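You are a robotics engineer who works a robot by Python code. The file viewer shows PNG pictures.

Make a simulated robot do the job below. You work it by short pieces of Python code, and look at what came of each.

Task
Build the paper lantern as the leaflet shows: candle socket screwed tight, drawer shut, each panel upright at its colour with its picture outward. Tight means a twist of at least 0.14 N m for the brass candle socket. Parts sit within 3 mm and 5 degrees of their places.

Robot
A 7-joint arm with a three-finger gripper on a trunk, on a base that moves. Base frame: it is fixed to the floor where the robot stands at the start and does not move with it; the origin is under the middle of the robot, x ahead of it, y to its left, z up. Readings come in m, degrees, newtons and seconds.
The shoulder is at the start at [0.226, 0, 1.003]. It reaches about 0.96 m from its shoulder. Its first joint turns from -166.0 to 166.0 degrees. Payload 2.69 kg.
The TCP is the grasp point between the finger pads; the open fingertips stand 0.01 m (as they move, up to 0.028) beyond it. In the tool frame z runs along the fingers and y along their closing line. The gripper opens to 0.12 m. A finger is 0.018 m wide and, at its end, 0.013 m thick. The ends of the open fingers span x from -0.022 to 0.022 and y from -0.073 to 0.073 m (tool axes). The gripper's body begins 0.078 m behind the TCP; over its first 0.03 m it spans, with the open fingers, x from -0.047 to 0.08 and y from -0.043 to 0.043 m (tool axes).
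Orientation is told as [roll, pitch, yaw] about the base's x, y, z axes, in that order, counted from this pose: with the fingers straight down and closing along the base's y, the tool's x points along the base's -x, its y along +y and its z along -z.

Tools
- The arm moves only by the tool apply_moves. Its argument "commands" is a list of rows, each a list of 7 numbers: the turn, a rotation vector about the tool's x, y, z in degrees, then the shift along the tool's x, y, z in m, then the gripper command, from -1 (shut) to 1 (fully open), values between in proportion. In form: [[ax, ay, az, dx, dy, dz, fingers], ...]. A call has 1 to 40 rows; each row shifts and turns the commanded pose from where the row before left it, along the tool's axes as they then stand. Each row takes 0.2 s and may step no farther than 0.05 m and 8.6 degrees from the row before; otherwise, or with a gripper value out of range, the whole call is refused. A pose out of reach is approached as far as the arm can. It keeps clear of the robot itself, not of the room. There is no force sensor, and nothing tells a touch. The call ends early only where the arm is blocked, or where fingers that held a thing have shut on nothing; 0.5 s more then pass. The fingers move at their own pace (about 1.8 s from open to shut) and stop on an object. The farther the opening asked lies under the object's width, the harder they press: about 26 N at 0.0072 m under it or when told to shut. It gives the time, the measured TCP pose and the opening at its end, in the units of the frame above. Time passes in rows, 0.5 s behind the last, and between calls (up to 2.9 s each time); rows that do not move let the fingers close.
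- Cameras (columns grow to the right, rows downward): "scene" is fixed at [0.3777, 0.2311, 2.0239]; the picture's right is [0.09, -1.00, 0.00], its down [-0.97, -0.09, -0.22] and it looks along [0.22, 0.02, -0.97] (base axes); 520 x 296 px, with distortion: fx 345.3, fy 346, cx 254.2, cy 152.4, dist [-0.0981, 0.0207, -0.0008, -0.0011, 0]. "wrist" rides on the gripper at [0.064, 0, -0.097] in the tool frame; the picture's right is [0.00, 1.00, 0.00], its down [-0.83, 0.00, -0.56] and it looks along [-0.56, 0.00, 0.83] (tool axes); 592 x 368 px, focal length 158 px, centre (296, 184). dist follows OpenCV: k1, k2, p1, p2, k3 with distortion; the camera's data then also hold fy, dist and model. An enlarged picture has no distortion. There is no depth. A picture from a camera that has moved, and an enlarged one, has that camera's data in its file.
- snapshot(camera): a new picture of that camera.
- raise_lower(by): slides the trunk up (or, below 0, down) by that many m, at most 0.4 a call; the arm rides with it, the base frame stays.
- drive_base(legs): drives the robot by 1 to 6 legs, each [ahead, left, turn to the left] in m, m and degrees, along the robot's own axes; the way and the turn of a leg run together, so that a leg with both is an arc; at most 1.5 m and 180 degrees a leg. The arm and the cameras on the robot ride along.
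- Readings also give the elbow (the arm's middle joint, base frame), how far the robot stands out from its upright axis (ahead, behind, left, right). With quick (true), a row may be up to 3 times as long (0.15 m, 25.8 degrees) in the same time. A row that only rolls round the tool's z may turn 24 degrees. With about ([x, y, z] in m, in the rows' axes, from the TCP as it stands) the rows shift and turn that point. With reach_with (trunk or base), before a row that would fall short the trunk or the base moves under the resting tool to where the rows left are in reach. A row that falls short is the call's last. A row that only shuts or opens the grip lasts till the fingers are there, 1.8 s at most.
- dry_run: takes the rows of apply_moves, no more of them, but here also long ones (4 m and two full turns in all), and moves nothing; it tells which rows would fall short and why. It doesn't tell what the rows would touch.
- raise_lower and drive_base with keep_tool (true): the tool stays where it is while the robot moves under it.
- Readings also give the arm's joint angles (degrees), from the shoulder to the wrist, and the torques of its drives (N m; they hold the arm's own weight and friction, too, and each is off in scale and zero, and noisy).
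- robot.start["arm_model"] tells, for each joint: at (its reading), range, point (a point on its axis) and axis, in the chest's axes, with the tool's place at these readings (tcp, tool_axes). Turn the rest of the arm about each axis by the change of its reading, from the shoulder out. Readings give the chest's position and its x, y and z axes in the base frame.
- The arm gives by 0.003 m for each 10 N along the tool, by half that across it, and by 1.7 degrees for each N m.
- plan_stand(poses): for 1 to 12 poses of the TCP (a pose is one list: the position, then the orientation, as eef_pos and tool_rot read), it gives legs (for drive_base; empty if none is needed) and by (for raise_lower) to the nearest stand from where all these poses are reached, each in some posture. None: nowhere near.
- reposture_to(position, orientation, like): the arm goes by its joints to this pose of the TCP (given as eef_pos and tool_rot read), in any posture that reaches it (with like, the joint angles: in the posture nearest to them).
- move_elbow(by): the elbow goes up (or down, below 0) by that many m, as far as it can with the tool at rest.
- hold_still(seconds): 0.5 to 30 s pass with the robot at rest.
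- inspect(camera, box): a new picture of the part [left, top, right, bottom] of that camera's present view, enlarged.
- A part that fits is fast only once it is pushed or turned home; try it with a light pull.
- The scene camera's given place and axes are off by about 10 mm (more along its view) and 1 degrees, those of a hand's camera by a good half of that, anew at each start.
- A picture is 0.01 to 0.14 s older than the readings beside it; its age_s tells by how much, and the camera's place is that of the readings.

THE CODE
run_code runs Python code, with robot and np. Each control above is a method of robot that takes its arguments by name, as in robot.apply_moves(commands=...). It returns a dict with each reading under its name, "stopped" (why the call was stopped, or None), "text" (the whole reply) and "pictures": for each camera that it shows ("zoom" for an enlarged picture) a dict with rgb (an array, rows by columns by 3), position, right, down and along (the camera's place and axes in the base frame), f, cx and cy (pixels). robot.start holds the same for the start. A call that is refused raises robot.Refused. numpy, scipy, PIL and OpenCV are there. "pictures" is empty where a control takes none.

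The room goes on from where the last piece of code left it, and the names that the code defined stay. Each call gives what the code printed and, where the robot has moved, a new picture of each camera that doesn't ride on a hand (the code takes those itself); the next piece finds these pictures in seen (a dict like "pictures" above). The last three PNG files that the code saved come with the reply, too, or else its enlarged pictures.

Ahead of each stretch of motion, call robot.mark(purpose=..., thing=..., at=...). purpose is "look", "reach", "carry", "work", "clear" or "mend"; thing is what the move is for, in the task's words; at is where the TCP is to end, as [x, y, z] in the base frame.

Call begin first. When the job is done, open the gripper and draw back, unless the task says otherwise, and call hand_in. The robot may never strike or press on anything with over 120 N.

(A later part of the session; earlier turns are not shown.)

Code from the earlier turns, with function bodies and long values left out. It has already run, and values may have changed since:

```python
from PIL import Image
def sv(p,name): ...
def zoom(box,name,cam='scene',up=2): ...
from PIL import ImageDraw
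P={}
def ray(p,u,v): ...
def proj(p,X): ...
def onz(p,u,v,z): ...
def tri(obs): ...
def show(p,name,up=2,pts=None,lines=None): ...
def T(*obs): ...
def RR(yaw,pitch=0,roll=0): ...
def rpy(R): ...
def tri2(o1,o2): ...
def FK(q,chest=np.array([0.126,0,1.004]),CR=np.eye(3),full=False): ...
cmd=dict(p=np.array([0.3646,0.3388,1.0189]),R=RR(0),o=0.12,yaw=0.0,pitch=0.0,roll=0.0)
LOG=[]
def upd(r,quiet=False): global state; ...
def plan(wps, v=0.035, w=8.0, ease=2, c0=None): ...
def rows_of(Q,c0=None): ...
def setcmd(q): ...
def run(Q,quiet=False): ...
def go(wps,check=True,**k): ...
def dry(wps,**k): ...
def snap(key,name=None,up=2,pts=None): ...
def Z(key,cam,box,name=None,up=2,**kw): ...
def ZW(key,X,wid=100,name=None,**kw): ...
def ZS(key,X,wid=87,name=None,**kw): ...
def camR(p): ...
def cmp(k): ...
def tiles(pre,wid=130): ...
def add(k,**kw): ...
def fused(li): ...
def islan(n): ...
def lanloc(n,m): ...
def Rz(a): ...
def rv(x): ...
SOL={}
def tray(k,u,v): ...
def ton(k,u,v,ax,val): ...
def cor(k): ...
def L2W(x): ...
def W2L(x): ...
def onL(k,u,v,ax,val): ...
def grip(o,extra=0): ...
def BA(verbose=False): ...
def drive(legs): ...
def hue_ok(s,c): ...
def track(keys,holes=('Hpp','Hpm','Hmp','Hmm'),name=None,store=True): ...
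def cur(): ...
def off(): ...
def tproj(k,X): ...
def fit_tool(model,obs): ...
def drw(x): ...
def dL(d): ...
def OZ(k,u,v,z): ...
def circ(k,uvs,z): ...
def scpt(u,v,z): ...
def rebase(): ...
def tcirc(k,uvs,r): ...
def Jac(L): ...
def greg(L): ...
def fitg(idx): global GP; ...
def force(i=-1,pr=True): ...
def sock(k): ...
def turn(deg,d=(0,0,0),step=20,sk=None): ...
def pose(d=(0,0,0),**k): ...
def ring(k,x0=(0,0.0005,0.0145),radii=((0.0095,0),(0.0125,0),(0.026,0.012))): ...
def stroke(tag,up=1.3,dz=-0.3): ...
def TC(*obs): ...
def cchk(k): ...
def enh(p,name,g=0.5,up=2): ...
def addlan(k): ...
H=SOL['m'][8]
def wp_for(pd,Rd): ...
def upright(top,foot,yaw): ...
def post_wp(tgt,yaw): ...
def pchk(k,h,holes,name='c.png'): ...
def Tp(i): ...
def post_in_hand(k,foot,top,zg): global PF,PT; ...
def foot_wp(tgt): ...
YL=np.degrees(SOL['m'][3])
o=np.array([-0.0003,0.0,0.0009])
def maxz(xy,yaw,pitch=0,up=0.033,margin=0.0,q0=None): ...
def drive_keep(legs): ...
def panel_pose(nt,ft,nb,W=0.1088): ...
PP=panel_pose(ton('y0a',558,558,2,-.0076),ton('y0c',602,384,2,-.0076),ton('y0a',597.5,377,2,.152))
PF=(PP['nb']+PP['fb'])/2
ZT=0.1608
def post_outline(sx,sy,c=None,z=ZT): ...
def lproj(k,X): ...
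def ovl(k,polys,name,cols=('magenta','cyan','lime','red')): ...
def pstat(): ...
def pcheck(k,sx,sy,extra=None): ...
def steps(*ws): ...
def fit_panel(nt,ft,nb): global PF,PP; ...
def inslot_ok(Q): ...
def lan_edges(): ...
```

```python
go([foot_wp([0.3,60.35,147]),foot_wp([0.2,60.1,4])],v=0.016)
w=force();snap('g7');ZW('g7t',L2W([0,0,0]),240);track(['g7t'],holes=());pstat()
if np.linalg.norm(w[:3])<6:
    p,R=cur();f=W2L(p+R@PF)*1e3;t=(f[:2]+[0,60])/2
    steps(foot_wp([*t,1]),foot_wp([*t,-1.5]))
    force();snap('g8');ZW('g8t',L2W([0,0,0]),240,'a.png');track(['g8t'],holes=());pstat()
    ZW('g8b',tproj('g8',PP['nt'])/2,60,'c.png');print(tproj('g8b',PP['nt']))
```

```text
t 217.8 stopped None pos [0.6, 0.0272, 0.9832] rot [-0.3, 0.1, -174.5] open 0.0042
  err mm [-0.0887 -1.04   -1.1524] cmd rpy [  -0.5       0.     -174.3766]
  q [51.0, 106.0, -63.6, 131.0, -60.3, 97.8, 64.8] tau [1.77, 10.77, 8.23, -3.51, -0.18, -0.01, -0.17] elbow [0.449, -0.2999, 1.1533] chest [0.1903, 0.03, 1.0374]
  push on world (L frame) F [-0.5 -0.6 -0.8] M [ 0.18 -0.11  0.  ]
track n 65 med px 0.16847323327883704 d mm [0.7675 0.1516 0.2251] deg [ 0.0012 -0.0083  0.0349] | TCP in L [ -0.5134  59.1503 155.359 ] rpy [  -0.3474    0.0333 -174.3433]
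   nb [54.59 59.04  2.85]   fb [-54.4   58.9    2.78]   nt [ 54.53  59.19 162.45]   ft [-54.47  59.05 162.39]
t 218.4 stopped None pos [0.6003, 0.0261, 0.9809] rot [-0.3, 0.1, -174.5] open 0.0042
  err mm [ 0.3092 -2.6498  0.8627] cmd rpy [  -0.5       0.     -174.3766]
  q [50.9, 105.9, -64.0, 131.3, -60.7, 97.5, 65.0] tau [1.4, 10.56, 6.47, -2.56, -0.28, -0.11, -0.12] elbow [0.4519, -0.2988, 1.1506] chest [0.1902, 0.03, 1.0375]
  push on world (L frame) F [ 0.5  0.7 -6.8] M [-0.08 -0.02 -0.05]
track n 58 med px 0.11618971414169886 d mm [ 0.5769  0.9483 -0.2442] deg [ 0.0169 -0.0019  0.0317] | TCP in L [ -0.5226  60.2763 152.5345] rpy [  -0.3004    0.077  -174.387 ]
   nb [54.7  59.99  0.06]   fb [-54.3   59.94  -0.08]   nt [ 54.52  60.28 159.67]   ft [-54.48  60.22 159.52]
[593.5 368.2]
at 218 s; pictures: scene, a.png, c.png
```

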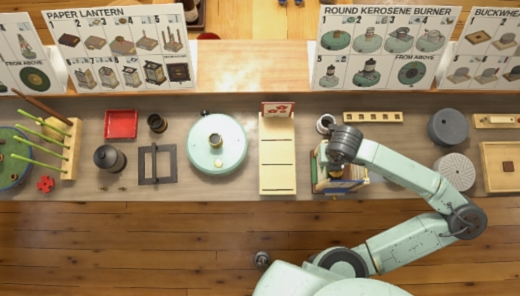

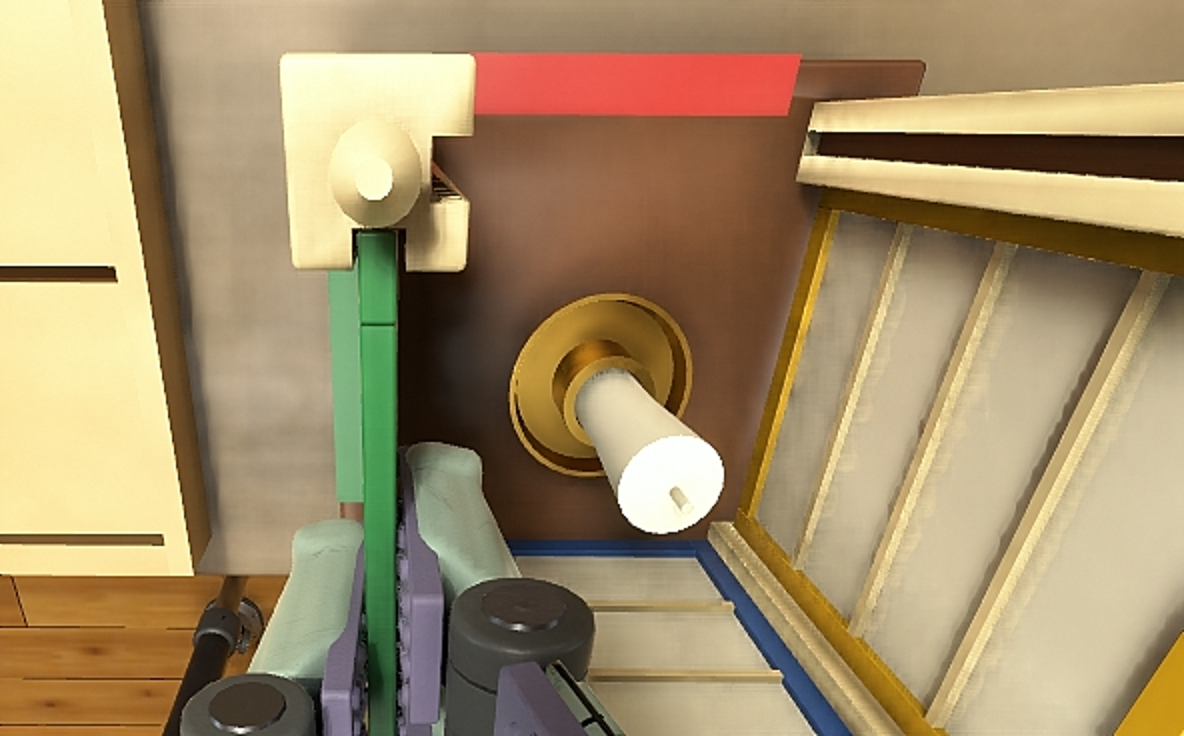

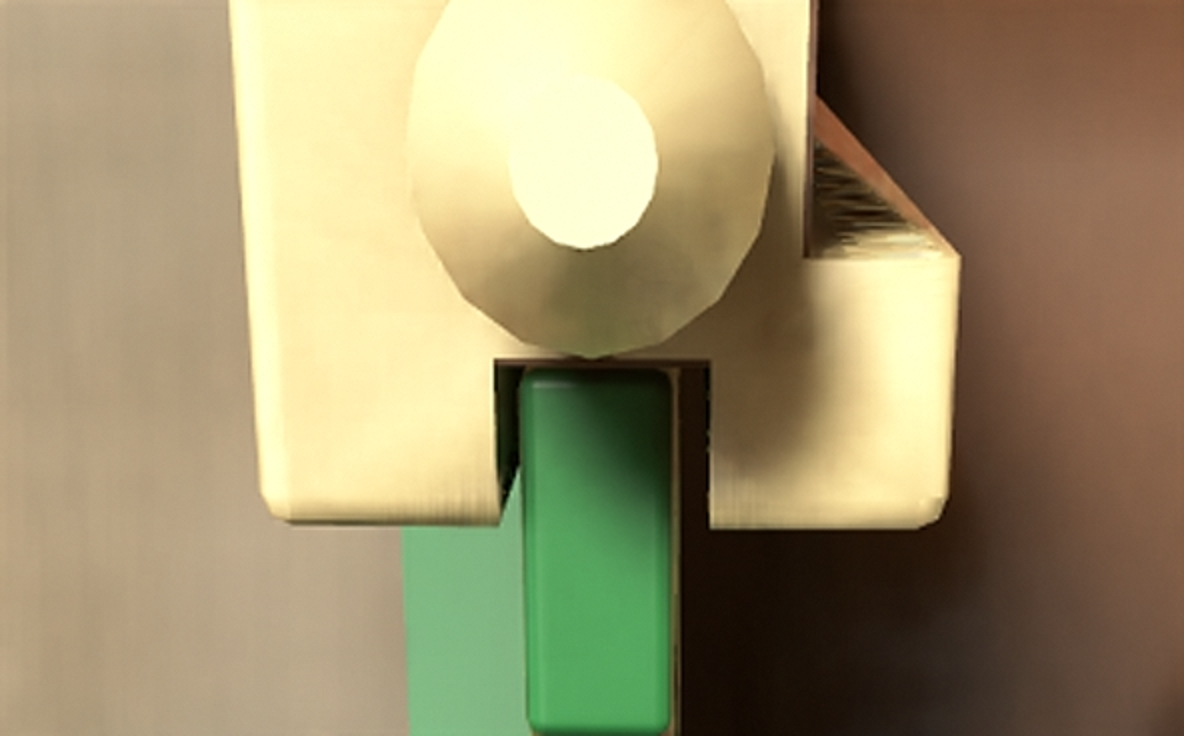

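```python
robot.mark(purpose='clear',thing='green panel',at=[float(x) for x in L2W([0,0.06,0.225])])
run(np.array([pose((0,0,1.5),o=0.022)]))
WR0=[dict(p=cmd['p']+dL([0,0,50])),dict(p=L2W([0.02,0.075,0.235]),pitch=0,roll=0,yaw=YL-172),dict(p=L2W([0.16,0.175,0.225]),yaw=YL-108),dict(p=L2W([0.208,0.2005,0.185])+o,yaw=YL-90),dict(p=L2W([0.208,0.2005,0.155])+o)]
dry(WR0+[dict(p=L2W([0.208,0.2005,0.11])),dict(p=L2W([0.208,0.2005,0.17])),dict(p=L2W([0.165,0.13,0.27]),yaw=YL-190),dict(p=L2W([0.125,0.0,0.334]),yaw=YL-270),dict(p=L2W([0.06,0.0,0.334])),dict(p=L2W([0.06,0.0,0.15]))])
```

```text
t 219.2 stopped None pos [0.6003, 0.0261, 0.9808] rot [-0.3, 0.1, -174.5] open 0.022
  err mm [ 0.3092 -2.6498 -0.7373] cmd rpy [  -0.5       0.     -174.3766]
  q [50.9, 105.9, -64.0, 131.3, -60.6, 97.5, 65.0] tau [1.66, 11.09, 8.24, -3.67, -0.13, 0.04, -0.17] elbow [0.4537, -0.2981, 1.1506] chest [0.1904, 0.03, 1.0374]
25 every row is in reach
at 219 s; pictures: scene
```

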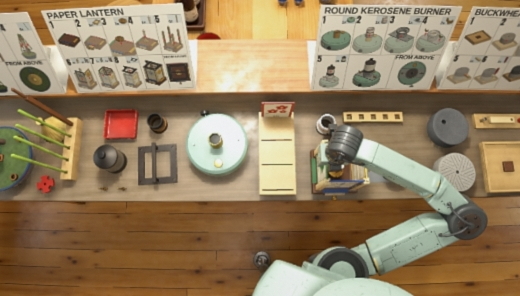

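```python
robot.mark(purpose='reach',thing='red panel',at=[float(x) for x in L2W([0.208,0.2005,0.110])])
go(WR0)
snap('r0','c.png');print(W2L(cur()[0])*1e3,rpy(cur()[1]))
ZW('r0b',L2W([0.208,0.255,0.1173]),60,'a.png');ZW('r0c',L2W([0.208,0.1467,0.1173]),60,'b.png')
```

```text
t 223.1 stopped None pos [0.7936, 0.1862, 0.9844] rot [0.2, -0.1, -84.4] open 0.022
  err mm [-0.3394 -2.0783 -0.3532] cmd rpy [  0.       0.     -84.3766]
  q [10.1, 104.5, -77.7, 87.6, -75.9, 102.5, -30.6] tau [2.02, 17.49, 10.56, -1.23, -0.07, 0.0, -0.13] elbow [0.616, -0.1161, 1.1348] chest [0.1924, 0.029, 1.0355]
[207.537  198.3886 155.263 ] [  0.2068  -0.1273 -84.376 ]
at 223 s; pictures: scene, c.png, a.png, b.png
```

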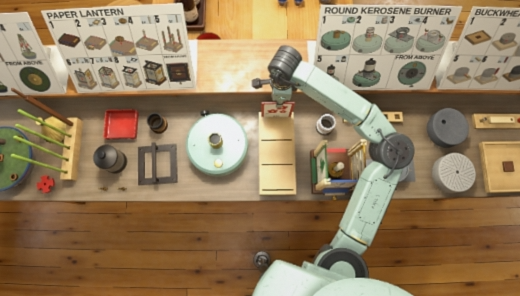

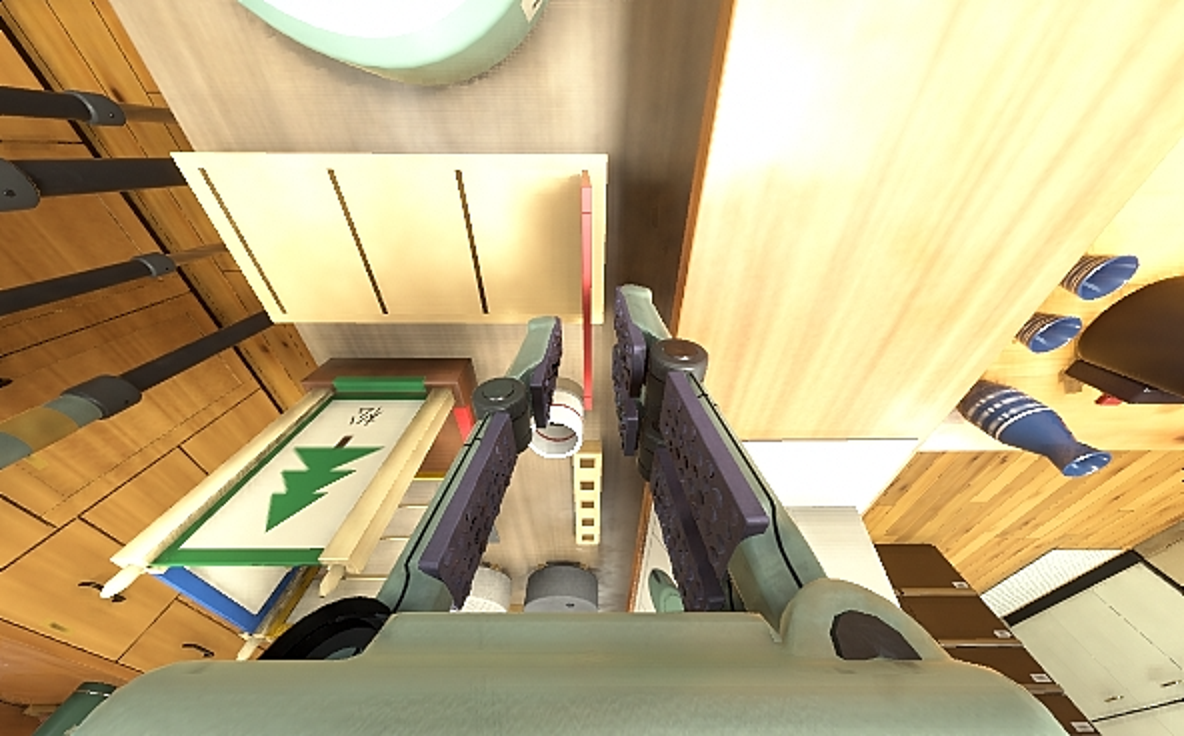

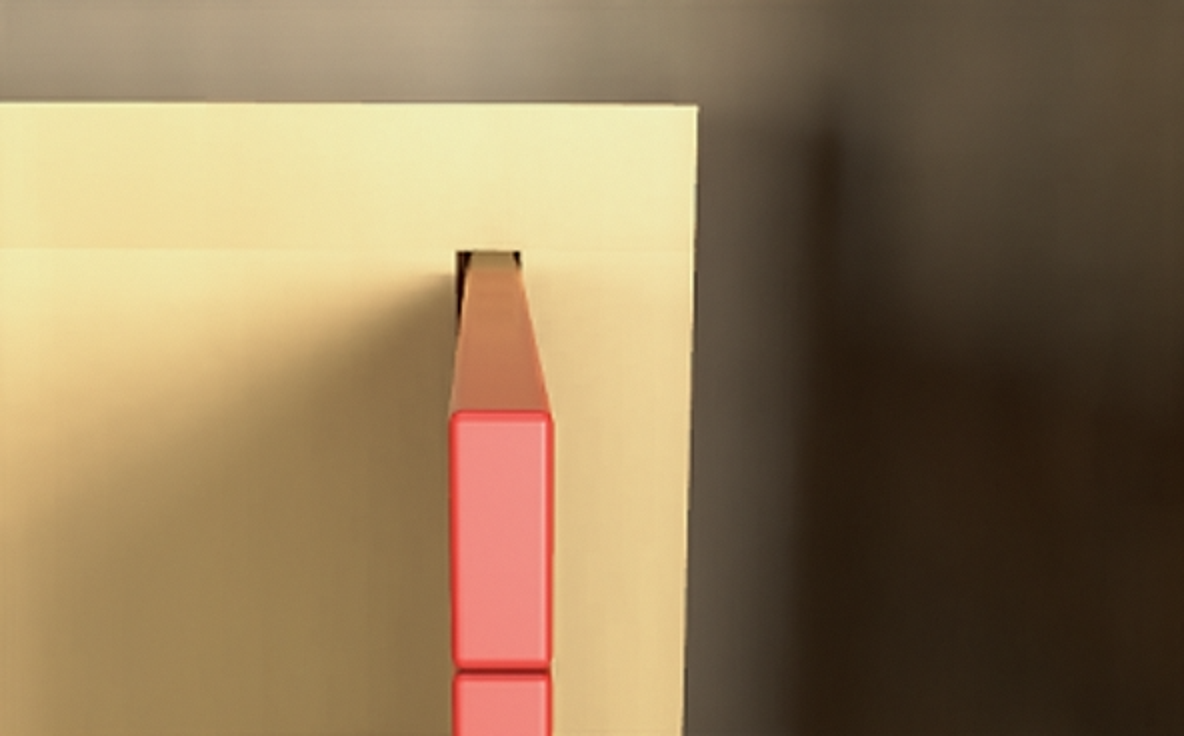

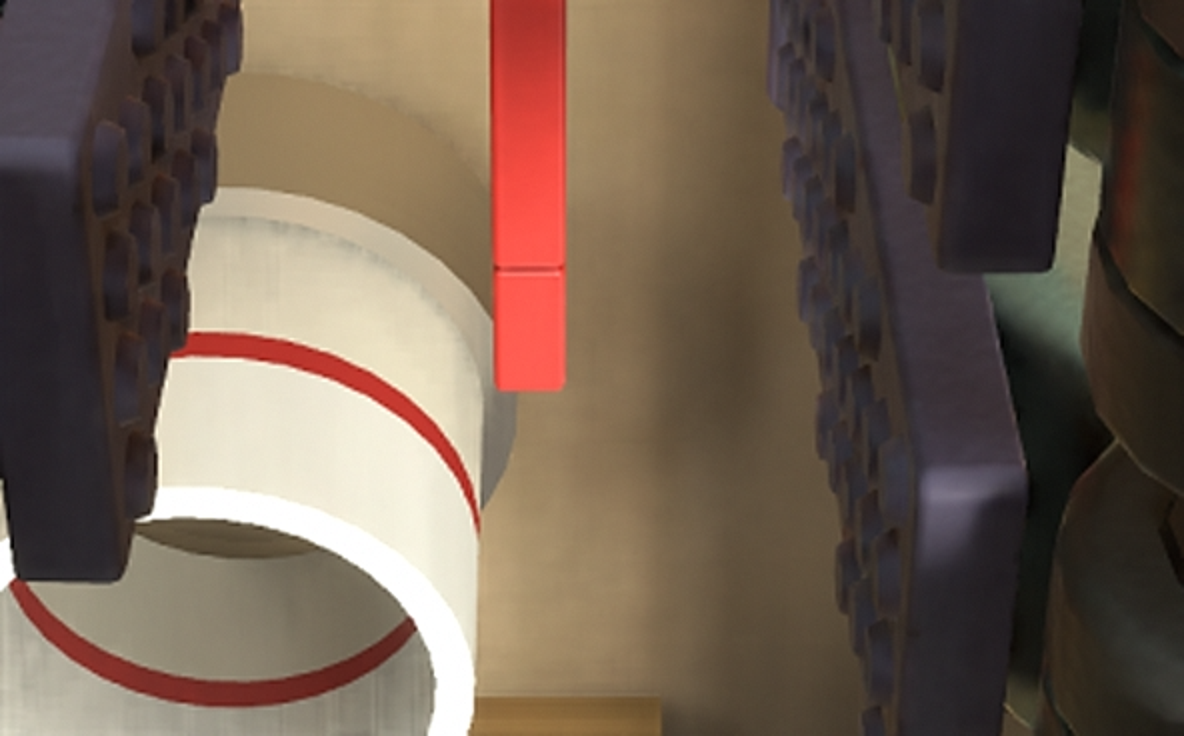

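```python
el=np.array(LOG[-1]['elbow']);print(el,W2L(el))
ZS('s_r0',el,150,'a.png')
k='s_r0'
im=Image.fromarray(P[k]['rgb']);print(im.size);im=im.resize((im.size[0]*2,im.size[1]*2),Image.BICUBIC);d=ImageDraw.Draw(im)
J=Jac(LOG[-1]);print([np.shape(j) for j in J]);print(J[0][3:,:].T)
ax=J[0][3:,3]
for t in (-0.1,-0.05,0,0.05,0.1):
    u,v=2*np.array(proj(P[k],el+ax*t));d.ellipse([u-3,v-3,u+3,v+3],fill='red');d.text((u+4,v),str(t),fill='yellow')
im.save('a.png')
```

```text
[ 0.616  -0.1161  1.1348] [ 0.0008 -0.0849  0.3059]
(520, 295)
[(7, 6), (3,), (3, 3), (7, 3), (7, 3)]
[[-0.2731 -0.2083 -0.0993 -0.0001]
 [ 0.1228  0.0969 -0.2134  0.    ]
 [-0.0791 -0.0008  0.     -0.    ]
 [-0.3127  0.411  -0.9067  0.0036]
 [-0.0862  0.8855  0.4217 -0.0014]
 [ 0.9459  0.2165 -0.0039 -1.    ]]
Traceback (most recent call last):
  File "code128", line 8, in <module>
    u,v=2*np.array(proj(P[k],el+ax*t));d.ellipse([u-3,v-3,u+3,v+3],fill='red');d.text((u+4,v),str(t),fill='yellow')
                             ~~^~~~~
ValueError: operands could not be broadcast together with shapes (3,) (4,)
at 223 s; pictures: a.png
```

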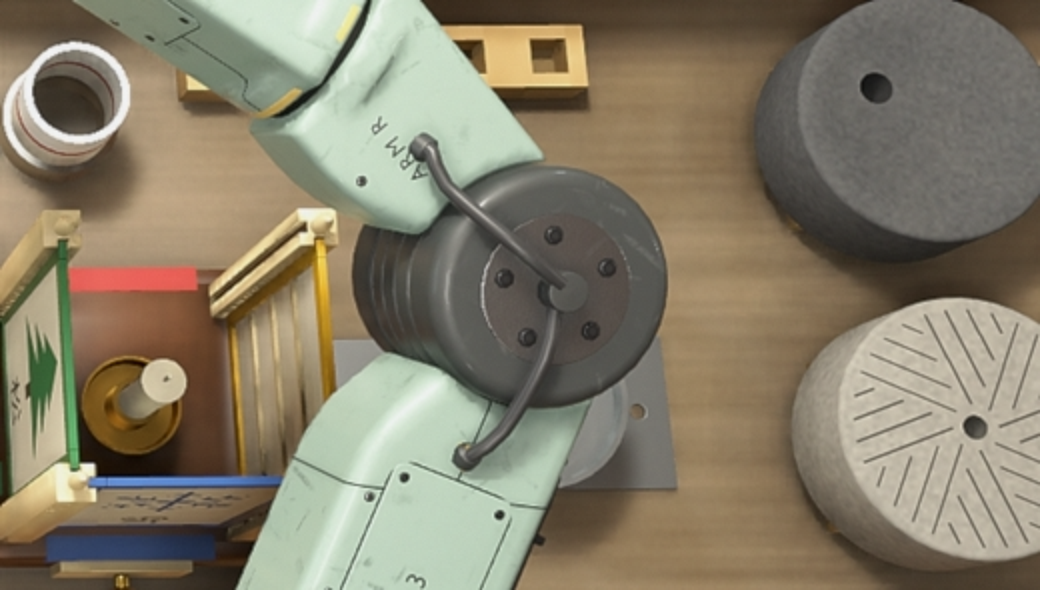

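```python
im=Image.fromarray(P[k]['rgb']);im=im.resize((im.size[0]*2,im.size[1]*2),Image.BICUBIC);d=ImageDraw.Draw(im)
ax=J[0][3,3:];print(ax);print(J[3],J[4])
e1=np.cross(ax,[1,0,0]);e1/=np.linalg.norm(e1);e2=np.cross(ax,e1)
for t in (-0.06,-0.04,0,0.04,0.06):
    u,v=2*np.array(proj(P[k],el+ax*t));d.ellipse([u-3,v-3,u+3,v+3],fill='red');d.text((u+4,v),str(t),fill='yellow')
    if abs(t)==0.06: d.line([tuple(2*np.array(proj(P[k],el+ax*t+0.042*(np.cos(a)*e1+np.sin(a)*e2)))) for a in np.linspace(0,6.29,40)],fill='cyan')
for sx in (1,-1):
  for sy in (1,-1):
    u,v=2*np.array(proj(P[k],L2W([sx*H,sy*H,0.177])));d.ellipse([u-3,v-3,u+3,v+3],fill='magenta')
im.save('a.png')
```

```text
[-0.3127 -0.0862  0.9459]
[[ 0.2887  0.0022  1.1355]
 [ 0.2887  0.0022  1.0355]
 [ 0.383  -0.0431  1.0625]
 [ 0.6161 -0.1168  1.1329]
 [ 0.6937 -0.0309  1.1664]
 [ 0.7943  0.186   1.2194]
 [ 0.7945  0.1858  1.1494]] [[ 0.      0.0001 -1.    ]
 [-0.4328 -0.9015 -0.0001]
 [ 0.8728 -0.419   0.2504]
 [-0.3127 -0.0862  0.9459]
 [ 0.411   0.8855  0.2165]
 [-0.9067  0.4217 -0.0039]
 [ 0.0036 -0.0014 -1.    ]]
at 223 s; pictures: a.png
```

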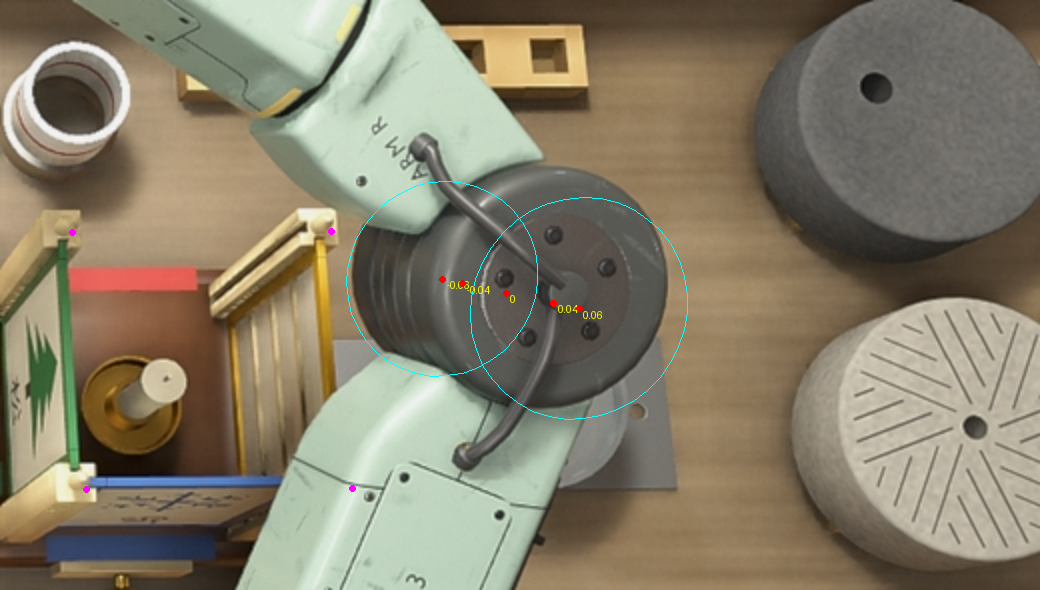

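```python
a=onL('r0b',501.5,410,2,0.1173);b=onL('r0c',530.5,391,2,0.1173);print(a*1e3,b*1e3,onL('r0b',489,251,2,-0.013)*1e3)
c=(a+b)/2;c[2]=0.1103;c[0]-=0.0005
go([dict(p=L2W(c)+off()*0.6+o*0.4,o=0.016)],v=0.02)
print(W2L(cur()[0])*1e3,rpy(cur()[1]))
e=W2L(cur()[0])-c
if abs(e[0])<0.0012:
    grip(0.0);force()
snap('r1');ZW('r1a',tproj('r1',[0,0,0])/2,300,'a.png')
WR=[dict(p=cmd['p']+dL([-0.5,0,55])),dict(p=L2W([0.19,0.175,0.26]),yaw=YL-140,roll=-0.2),dict(p=L2W([0.15,0.09,0.325]),yaw=YL-220,roll=-0.4),dict(p=L2W([0.118,0.0,0.336]),yaw=YL-270,roll=-0.5)]
dry(WR+[dict(p=L2W([0.06,0,0.334])),dict(p=L2W([0.06,0,0.15]))])
for q in plan(WR):
    R=RR(q[3],q[4],q[5]);print(np.round(W2L(q[:3])*1e3),round(q[3]-YL,1),np.round(W2L(q[:3]+R@[0.055,0,0.152])*1e3),np.round(W2L(q[:3]+R@[-0.055,0,0.152])*1e3))
```

```text
[207.624  253.2942 117.3   ] [207.5634 144.6956 117.3   ] [205.3699 254.2885 -13.    ]
t 224.5 stopped None pos [0.7929, 0.1853, 0.9389] rot [0.1, -0.1, -84.4] open 0.015
  err mm [-0.4373 -2.6795 -0.9954] cmd rpy [  0.       0.     -84.3766]
  q [11.0, 101.3, -80.7, 90.8, -78.6, 99.0, -29.6] tau [1.28, 17.38, 10.65, -1.03, -0.06, -0.02, -0.15] elbow [0.6177, -0.1227, 1.11] chest [0.1924, 0.029, 1.0355]
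[207.4137 197.723  110.2619] [  0.1161  -0.107  -84.3725]
t 225.2 stopped None pos [0.7926, 0.1858, 0.9388] rot [0.1, -0.2, -84.4] open 0.0039
  err mm [-0.7373 -2.1795 -1.0954] cmd rpy [  0.       0.     -84.3766]
  q [10.9, 101.3, -80.7, 90.7, -78.6, 99.1, -29.5] tau [1.16, 17.44, 10.8, -1.65, -0.22, 0.0, -0.2] elbow [0.6177, -0.1227, 1.11] chest [0.1924, 0.029, 1.0354]
  push on world (L frame) F [2.1 1.  0.4] M [-0.25  0.47  0.03]
34 every row is in reach
[207. 200. 122.] -90.0 [207. 255. -30.] [207. 145. -30.]
[207. 200. 145.] -90.0 [207. 255.  -7.] [207. 145.  -7.]
[206. 200. 179.] -90.9 [207. 255.  27.] [205. 145.  27.]
[204. 197. 205.] -98.3 [211. 251.  53.] [196. 142.  53.]
[201. 193. 220.] -106.1 [216. 246.  68.] [186. 140.  68.]
[199. 189. 231.] -113.9 [221. 240.  79.] [176. 139.  79.]
[196. 185. 240.] -121.7 [225. 232.  88.] [167. 139.  88.]
[194. 181. 249.] -129.5 [228. 224.  97.] [158. 139.  97.]
[191. 177. 257.] -137.3 [231. 214. 105.] [150. 140. 105.]
[188. 171. 266.] -145.1 [233. 203. 114.] [142. 140. 114.]
[185. 165. 275.] -152.9 [233. 191. 123.] [135. 141. 123.]
[181. 159. 283.] -160.7 [233. 177. 131.] [129. 141. 131.]
[177. 151. 291.] -168.5 [231. 163. 139.] [123. 141. 139.]
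[174. 143. 298.] -176.4 [228. 148. 146.] [119. 141. 146.]
[170. 135. 304.] -184.2 [225. 132. 152.] [115. 140. 152.]
[165. 126. 310.] -192.0 [219. 115. 158.] [112. 138. 158.]
[161. 116. 315.] -199.8 [213.  99. 163.] [110. 136. 163.]
[157. 107. 320.] -207.6 [206.  82. 168.] [109. 133. 168.]
[153.  96. 323.] -215.4 [198.  65. 171.] [108. 129. 171.]
[148.  86. 326.] -223.2 [189.  49. 174.] [109. 124. 174.]
[144.  74. 329.] -231.0 [179.  32. 177.] [110. 117. 177.]
[139.  61. 331.] -238.8 [168.  14. 179.] [111. 108. 179.]
[134.  47. 333.] -246.6 [157.  -3. 181.] [113.  98. 181.]
[129.  32. 335.] -254.4 [145. -21. 183.] [115.  85. 183.]
[123.  16. 336.] -262.2 [132. -38. 184.] [117.  71. 184.]
[120.   5. 336.] -267.4 [124. -49. 184.] [119.  60. 184.]
[118.  -0. 336.] -270.0 [119. -55. 184.] [119.  55. 184.]
at 225 s; pictures: scene, a.png
```

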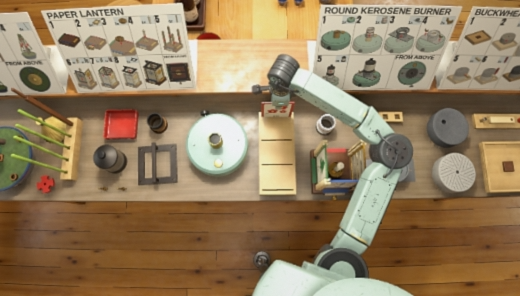

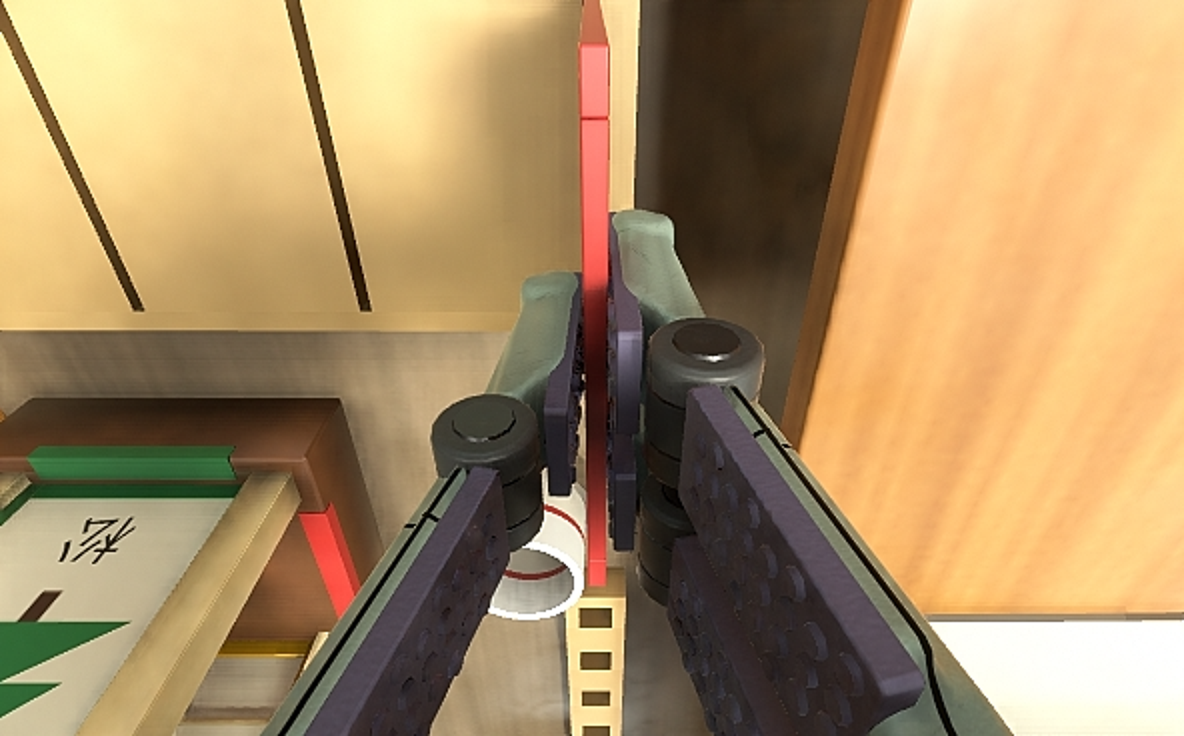

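```python
robot.mark(purpose='carry',thing='red panel',at=[float(x) for x in L2W([0.06,0,0.152])])
go(WR)
print(W2L(cur()[0])*1e3,rpy(cur()[1]));force()
HIDE={'B','Y','G'}
snap('r3');ZW('r3t',L2W([0,0,0]),220);track(['r3t'],holes=(),name='c.png')
ZW('r3a',tproj('r3',[0.0545,0,0.152])/2,60,'a.png');ZW('r3c',tproj('r3',[-0.0545,0,-0.0073])/2,60,'b.png')
```

```text
t 231.1 stopped None pos [0.7245, -0.0214, 1.1659] rot [-0.5, -0.1, 95.7] open 0.0039
  err mm [ 0.1806 -1.3242  1.0468] cmd rpy [-0.5     0.     95.6234]
  q [43.0, 123.7, -65.2, 87.9, -54.7, 111.1, 128.1] tau [1.72, 13.73, 8.27, -3.9, -0.04, -0.05, -0.14] elbow [0.468, -0.2299, 1.2485] chest [0.1922, 0.0298, 1.0363]
[118.5442  -1.4345 336.5836] [-0.5709 -0.0936 95.7423]
  push on world (L frame) F [-0.1  0.  -0.4] M [ 0.14 -0.01 -0.03]
track n 52 med px 0.12985391835458035 d mm [ 0.5845  0.3425 -0.0264] deg [ 0.015  -0.0209  0.0043] | TCP in L [118.8584  -1.076  336.5741] rpy [-0.5941 -0.1005 95.742 ]
at 231 s; pictures: scene, c.png, a.png, b.png
```

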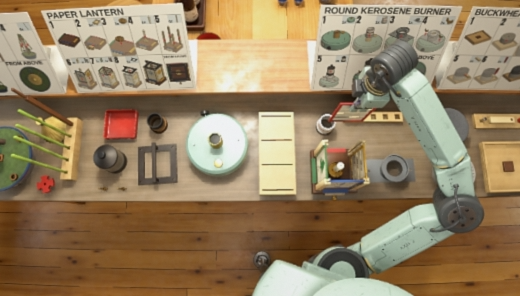

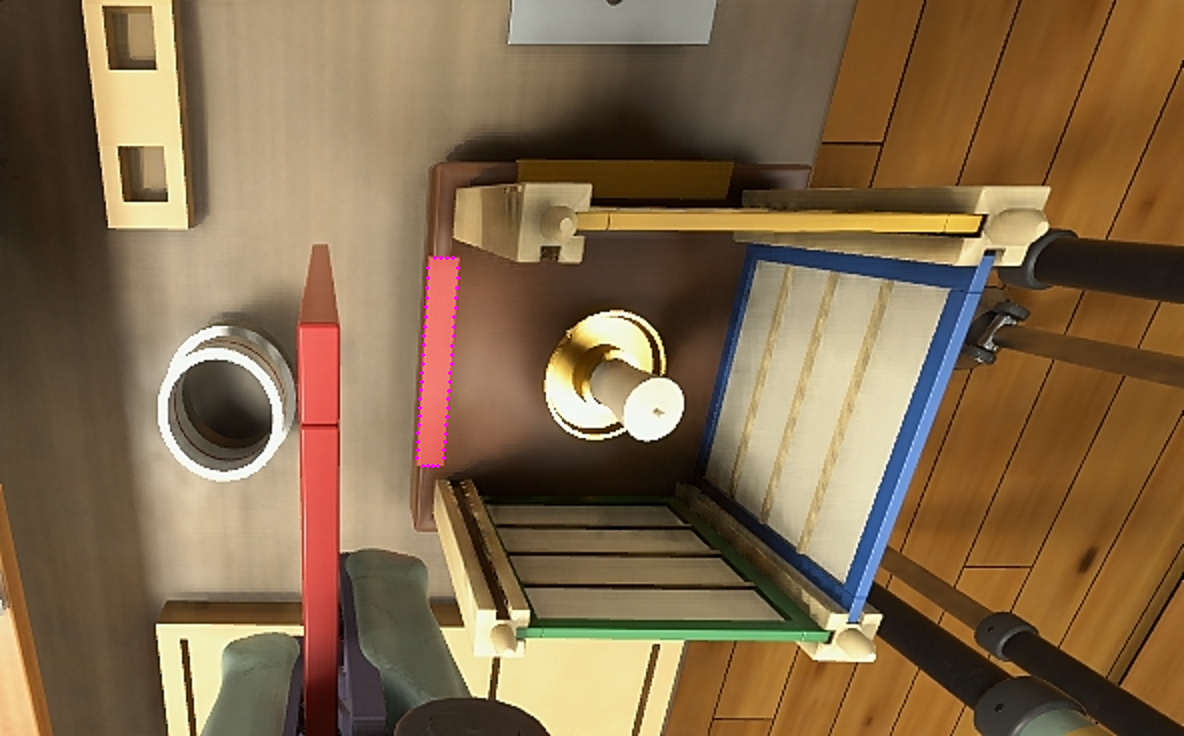

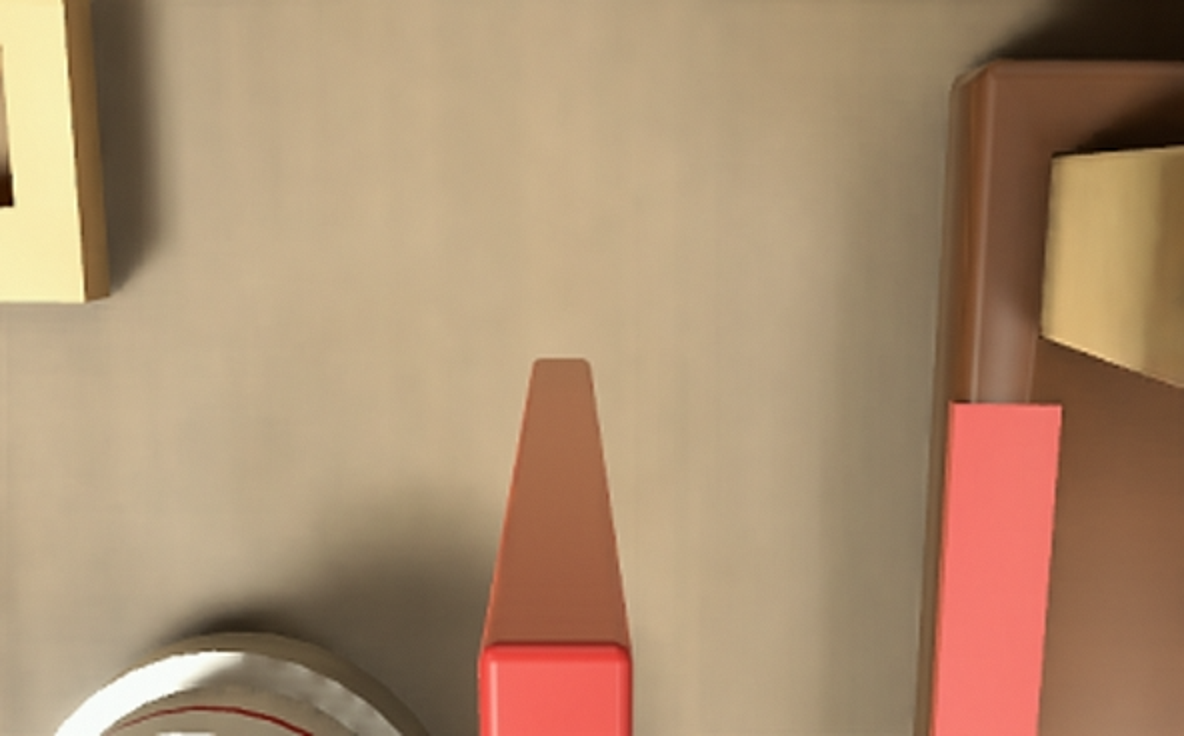

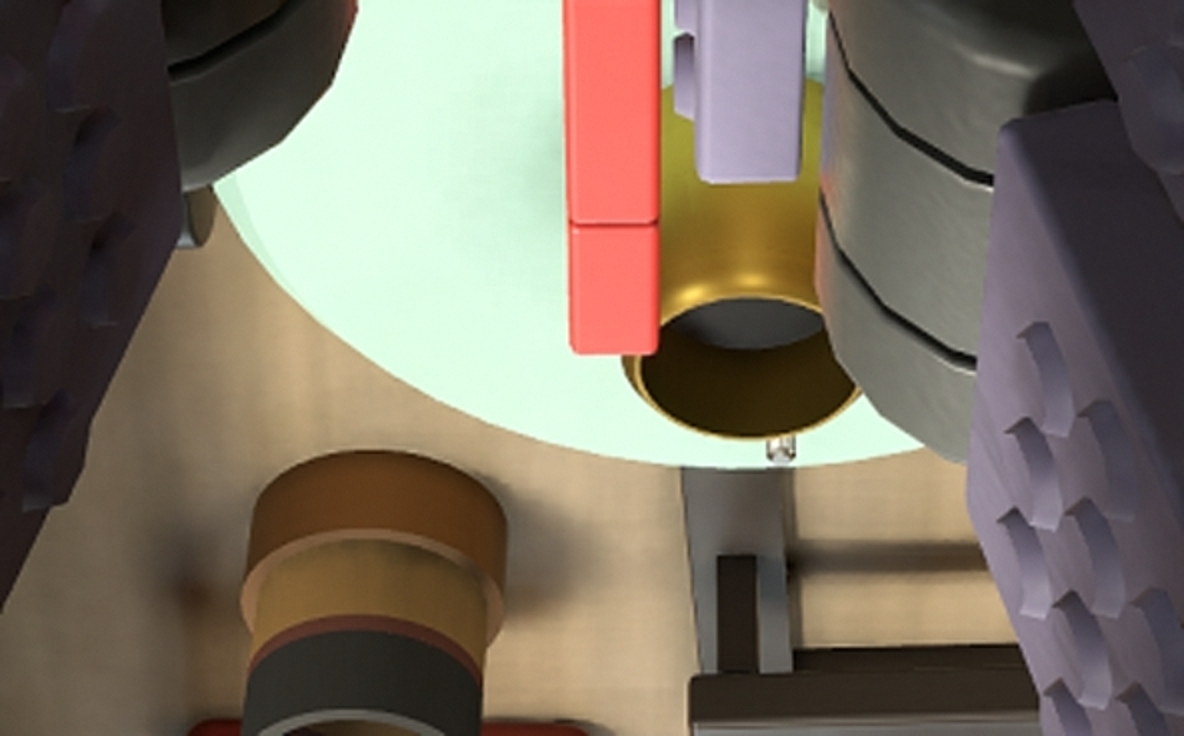

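```python
HIDE={'B','G'}
SOL['tc'].pop(len(LOG)-1,None);SOL['cams'].pop(len(LOG)-1,None)
track(['r3t'],holes=(),name='c.png')
fit_panel(('r3a',556,644),('r3c',614.5,354.5),('r3a',562,358));pstat()
ZW('r3d',L2W([H,-H,ZT]),40);ovl('r3d',[post_outline(1,-1)],'a.png')
ZW('r3e',L2W([H,H,ZT]),40);ovl('r3e',[post_outline(1,1)],'b.png')
```

```text
track n 52 med px 0.12985391835458035 d mm [ 0.5845  0.3425 -0.0264] deg [ 0.015  -0.0209  0.0043] | TCP in L [118.8584  -1.076  336.5741] rpy [-0.5941 -0.1005 95.742 ]
top z -6.572598455217786
width 109.0 near bottom [ 54.9941  -1.4959 153.0274] far bottom [-54.0058  -1.3643 153.0274] yaw in tool -0.06920315231469468 lean y -0.705810393391764 lean x 0.19779493135183684
   nb [122.05 -55.8  183.47]   fb [121.7   53.2  183.66]   nt [118.43 -55.53 343.05]   ft [118.08  53.47 343.24]
at 231 s; pictures: c.png, a.png, b.png
```

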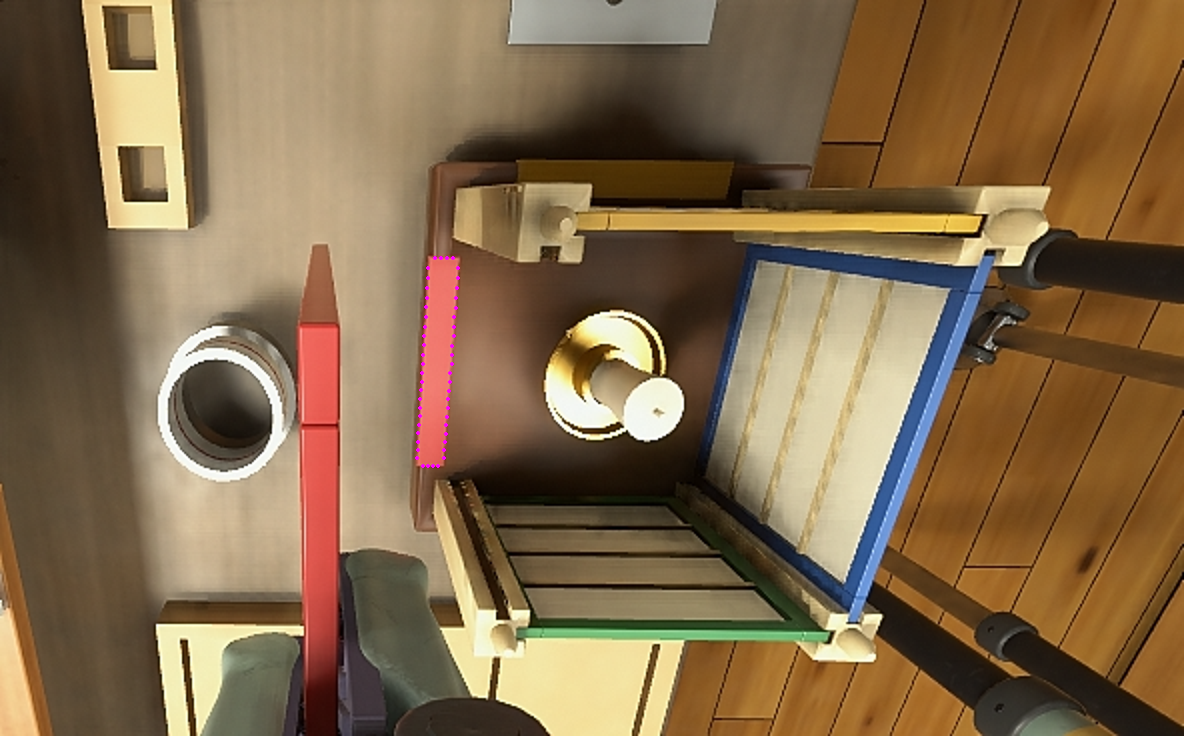

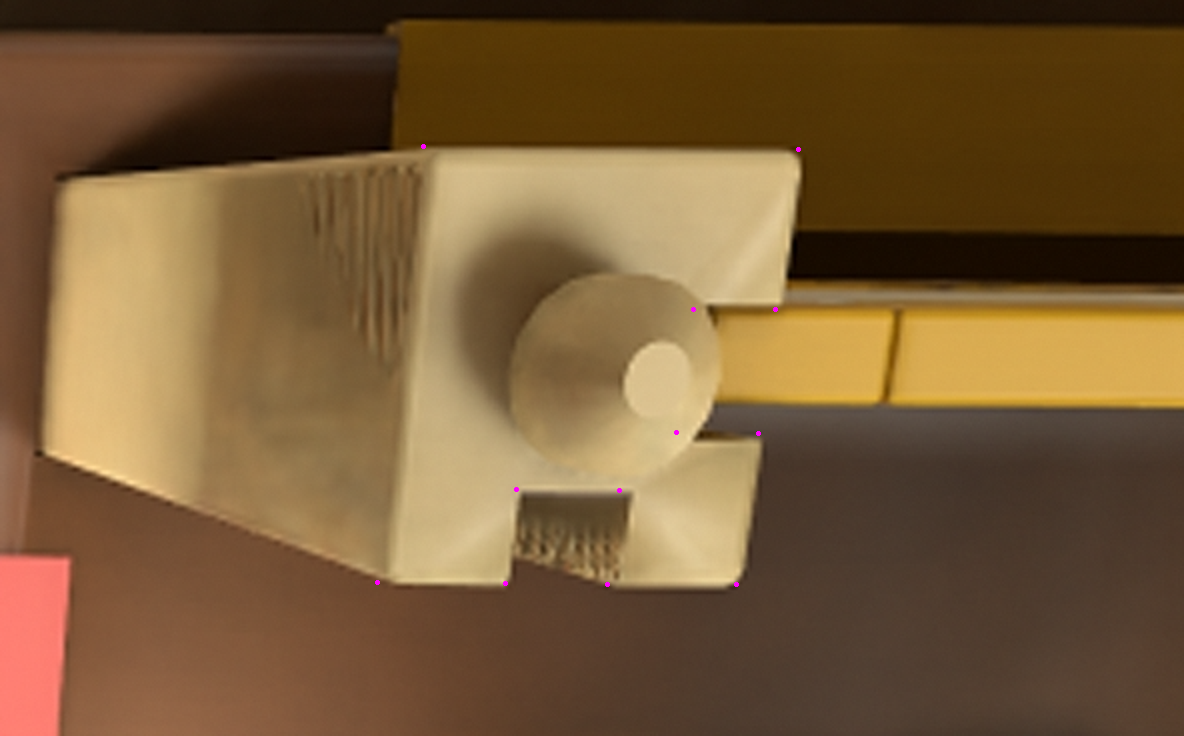

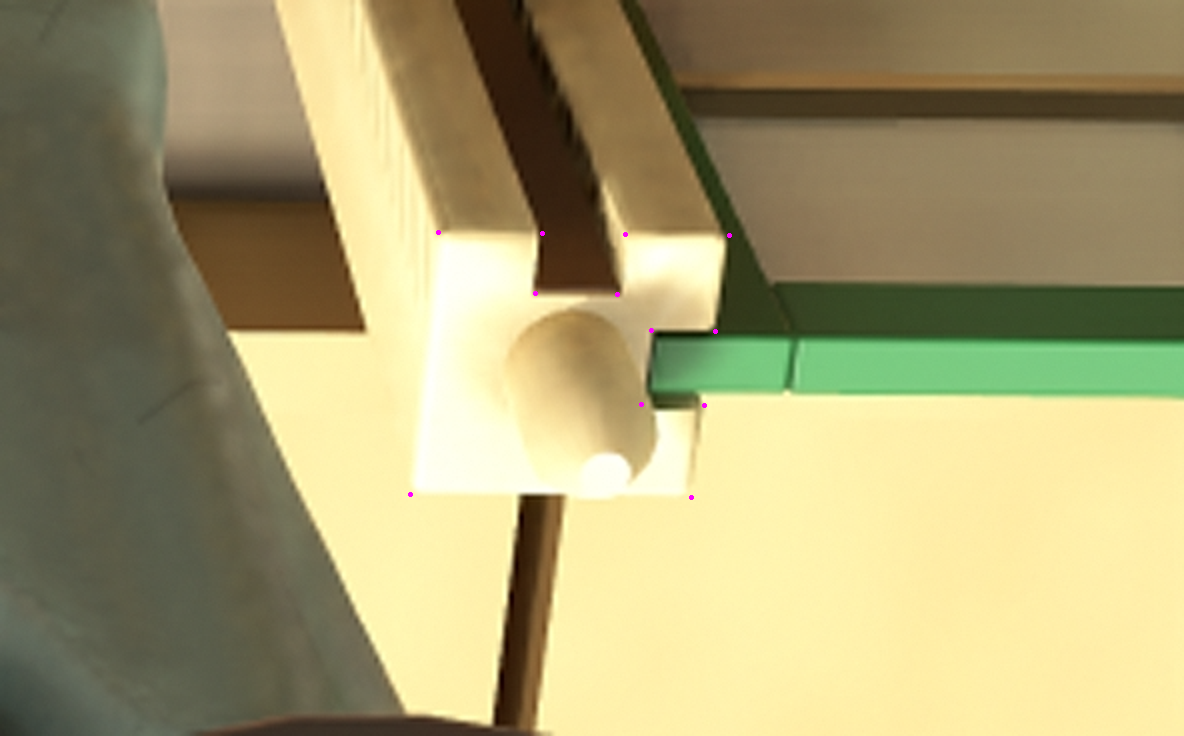

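```python
def foot_wpr(tgt,yaw,pitch,roll):
    p,R=cur();Rn=RR(yaw,pitch,roll)@RR(cmd['yaw'],cmd['pitch'],cmd['roll']).T@R
    return dict(p=cmd['p']+L2W(np.array(tgt)/1e3)-(p+Rn@PF),yaw=yaw,pitch=pitch,roll=roll)
ori=(cmd['yaw']-0.3,-0.08,0.75)
go([foot_wpr([85,-0.2,183],*ori),foot_wpr([66,0,182],*ori),foot_wpr([59.6,0,179.5],*ori),foot_wpr([59.6,0,172],*ori)],v=0.02)
pcheck('r4',1,-1)
```

```text
t 232.8 stopped None pos [0.6653, -0.0254, 1.1525] rot [0.6, -0.1, 95.3] open 0.0039
  err mm [-0.2599 -0.6239 -0.8136] cmd rpy [ 0.75   -0.08   95.3234]
  q [52.0, 122.7, -59.2, 99.7, -49.6, 109.9, 133.4] tau [1.29, 11.57, 7.95, -4.5, -0.13, 0.09, -0.18] elbow [0.4253, -0.2547, 1.2467] chest [0.1922, 0.0299, 1.0363]
  push on world (L frame) F [ 1.   0.1 -0.3] M [-0.02  0.23  0.01]
track n 44 med px 0.24268787265691233 d mm [ 0.2201 -0.1874  0.2214] deg [-0.0066 -0.0093  0.0039] | TCP in L [ 59.4151   0.0851 323.8476] rpy [ 0.5995 -0.0734 95.3006]
   nb [ 59.   -54.71 170.74]   fb [ 59.48  54.29 170.88]   nt [ 58.71 -54.36 330.36]   ft [ 59.19  54.64 330.5 ]
at 233 s; pictures: scene, b.png, a.png
```

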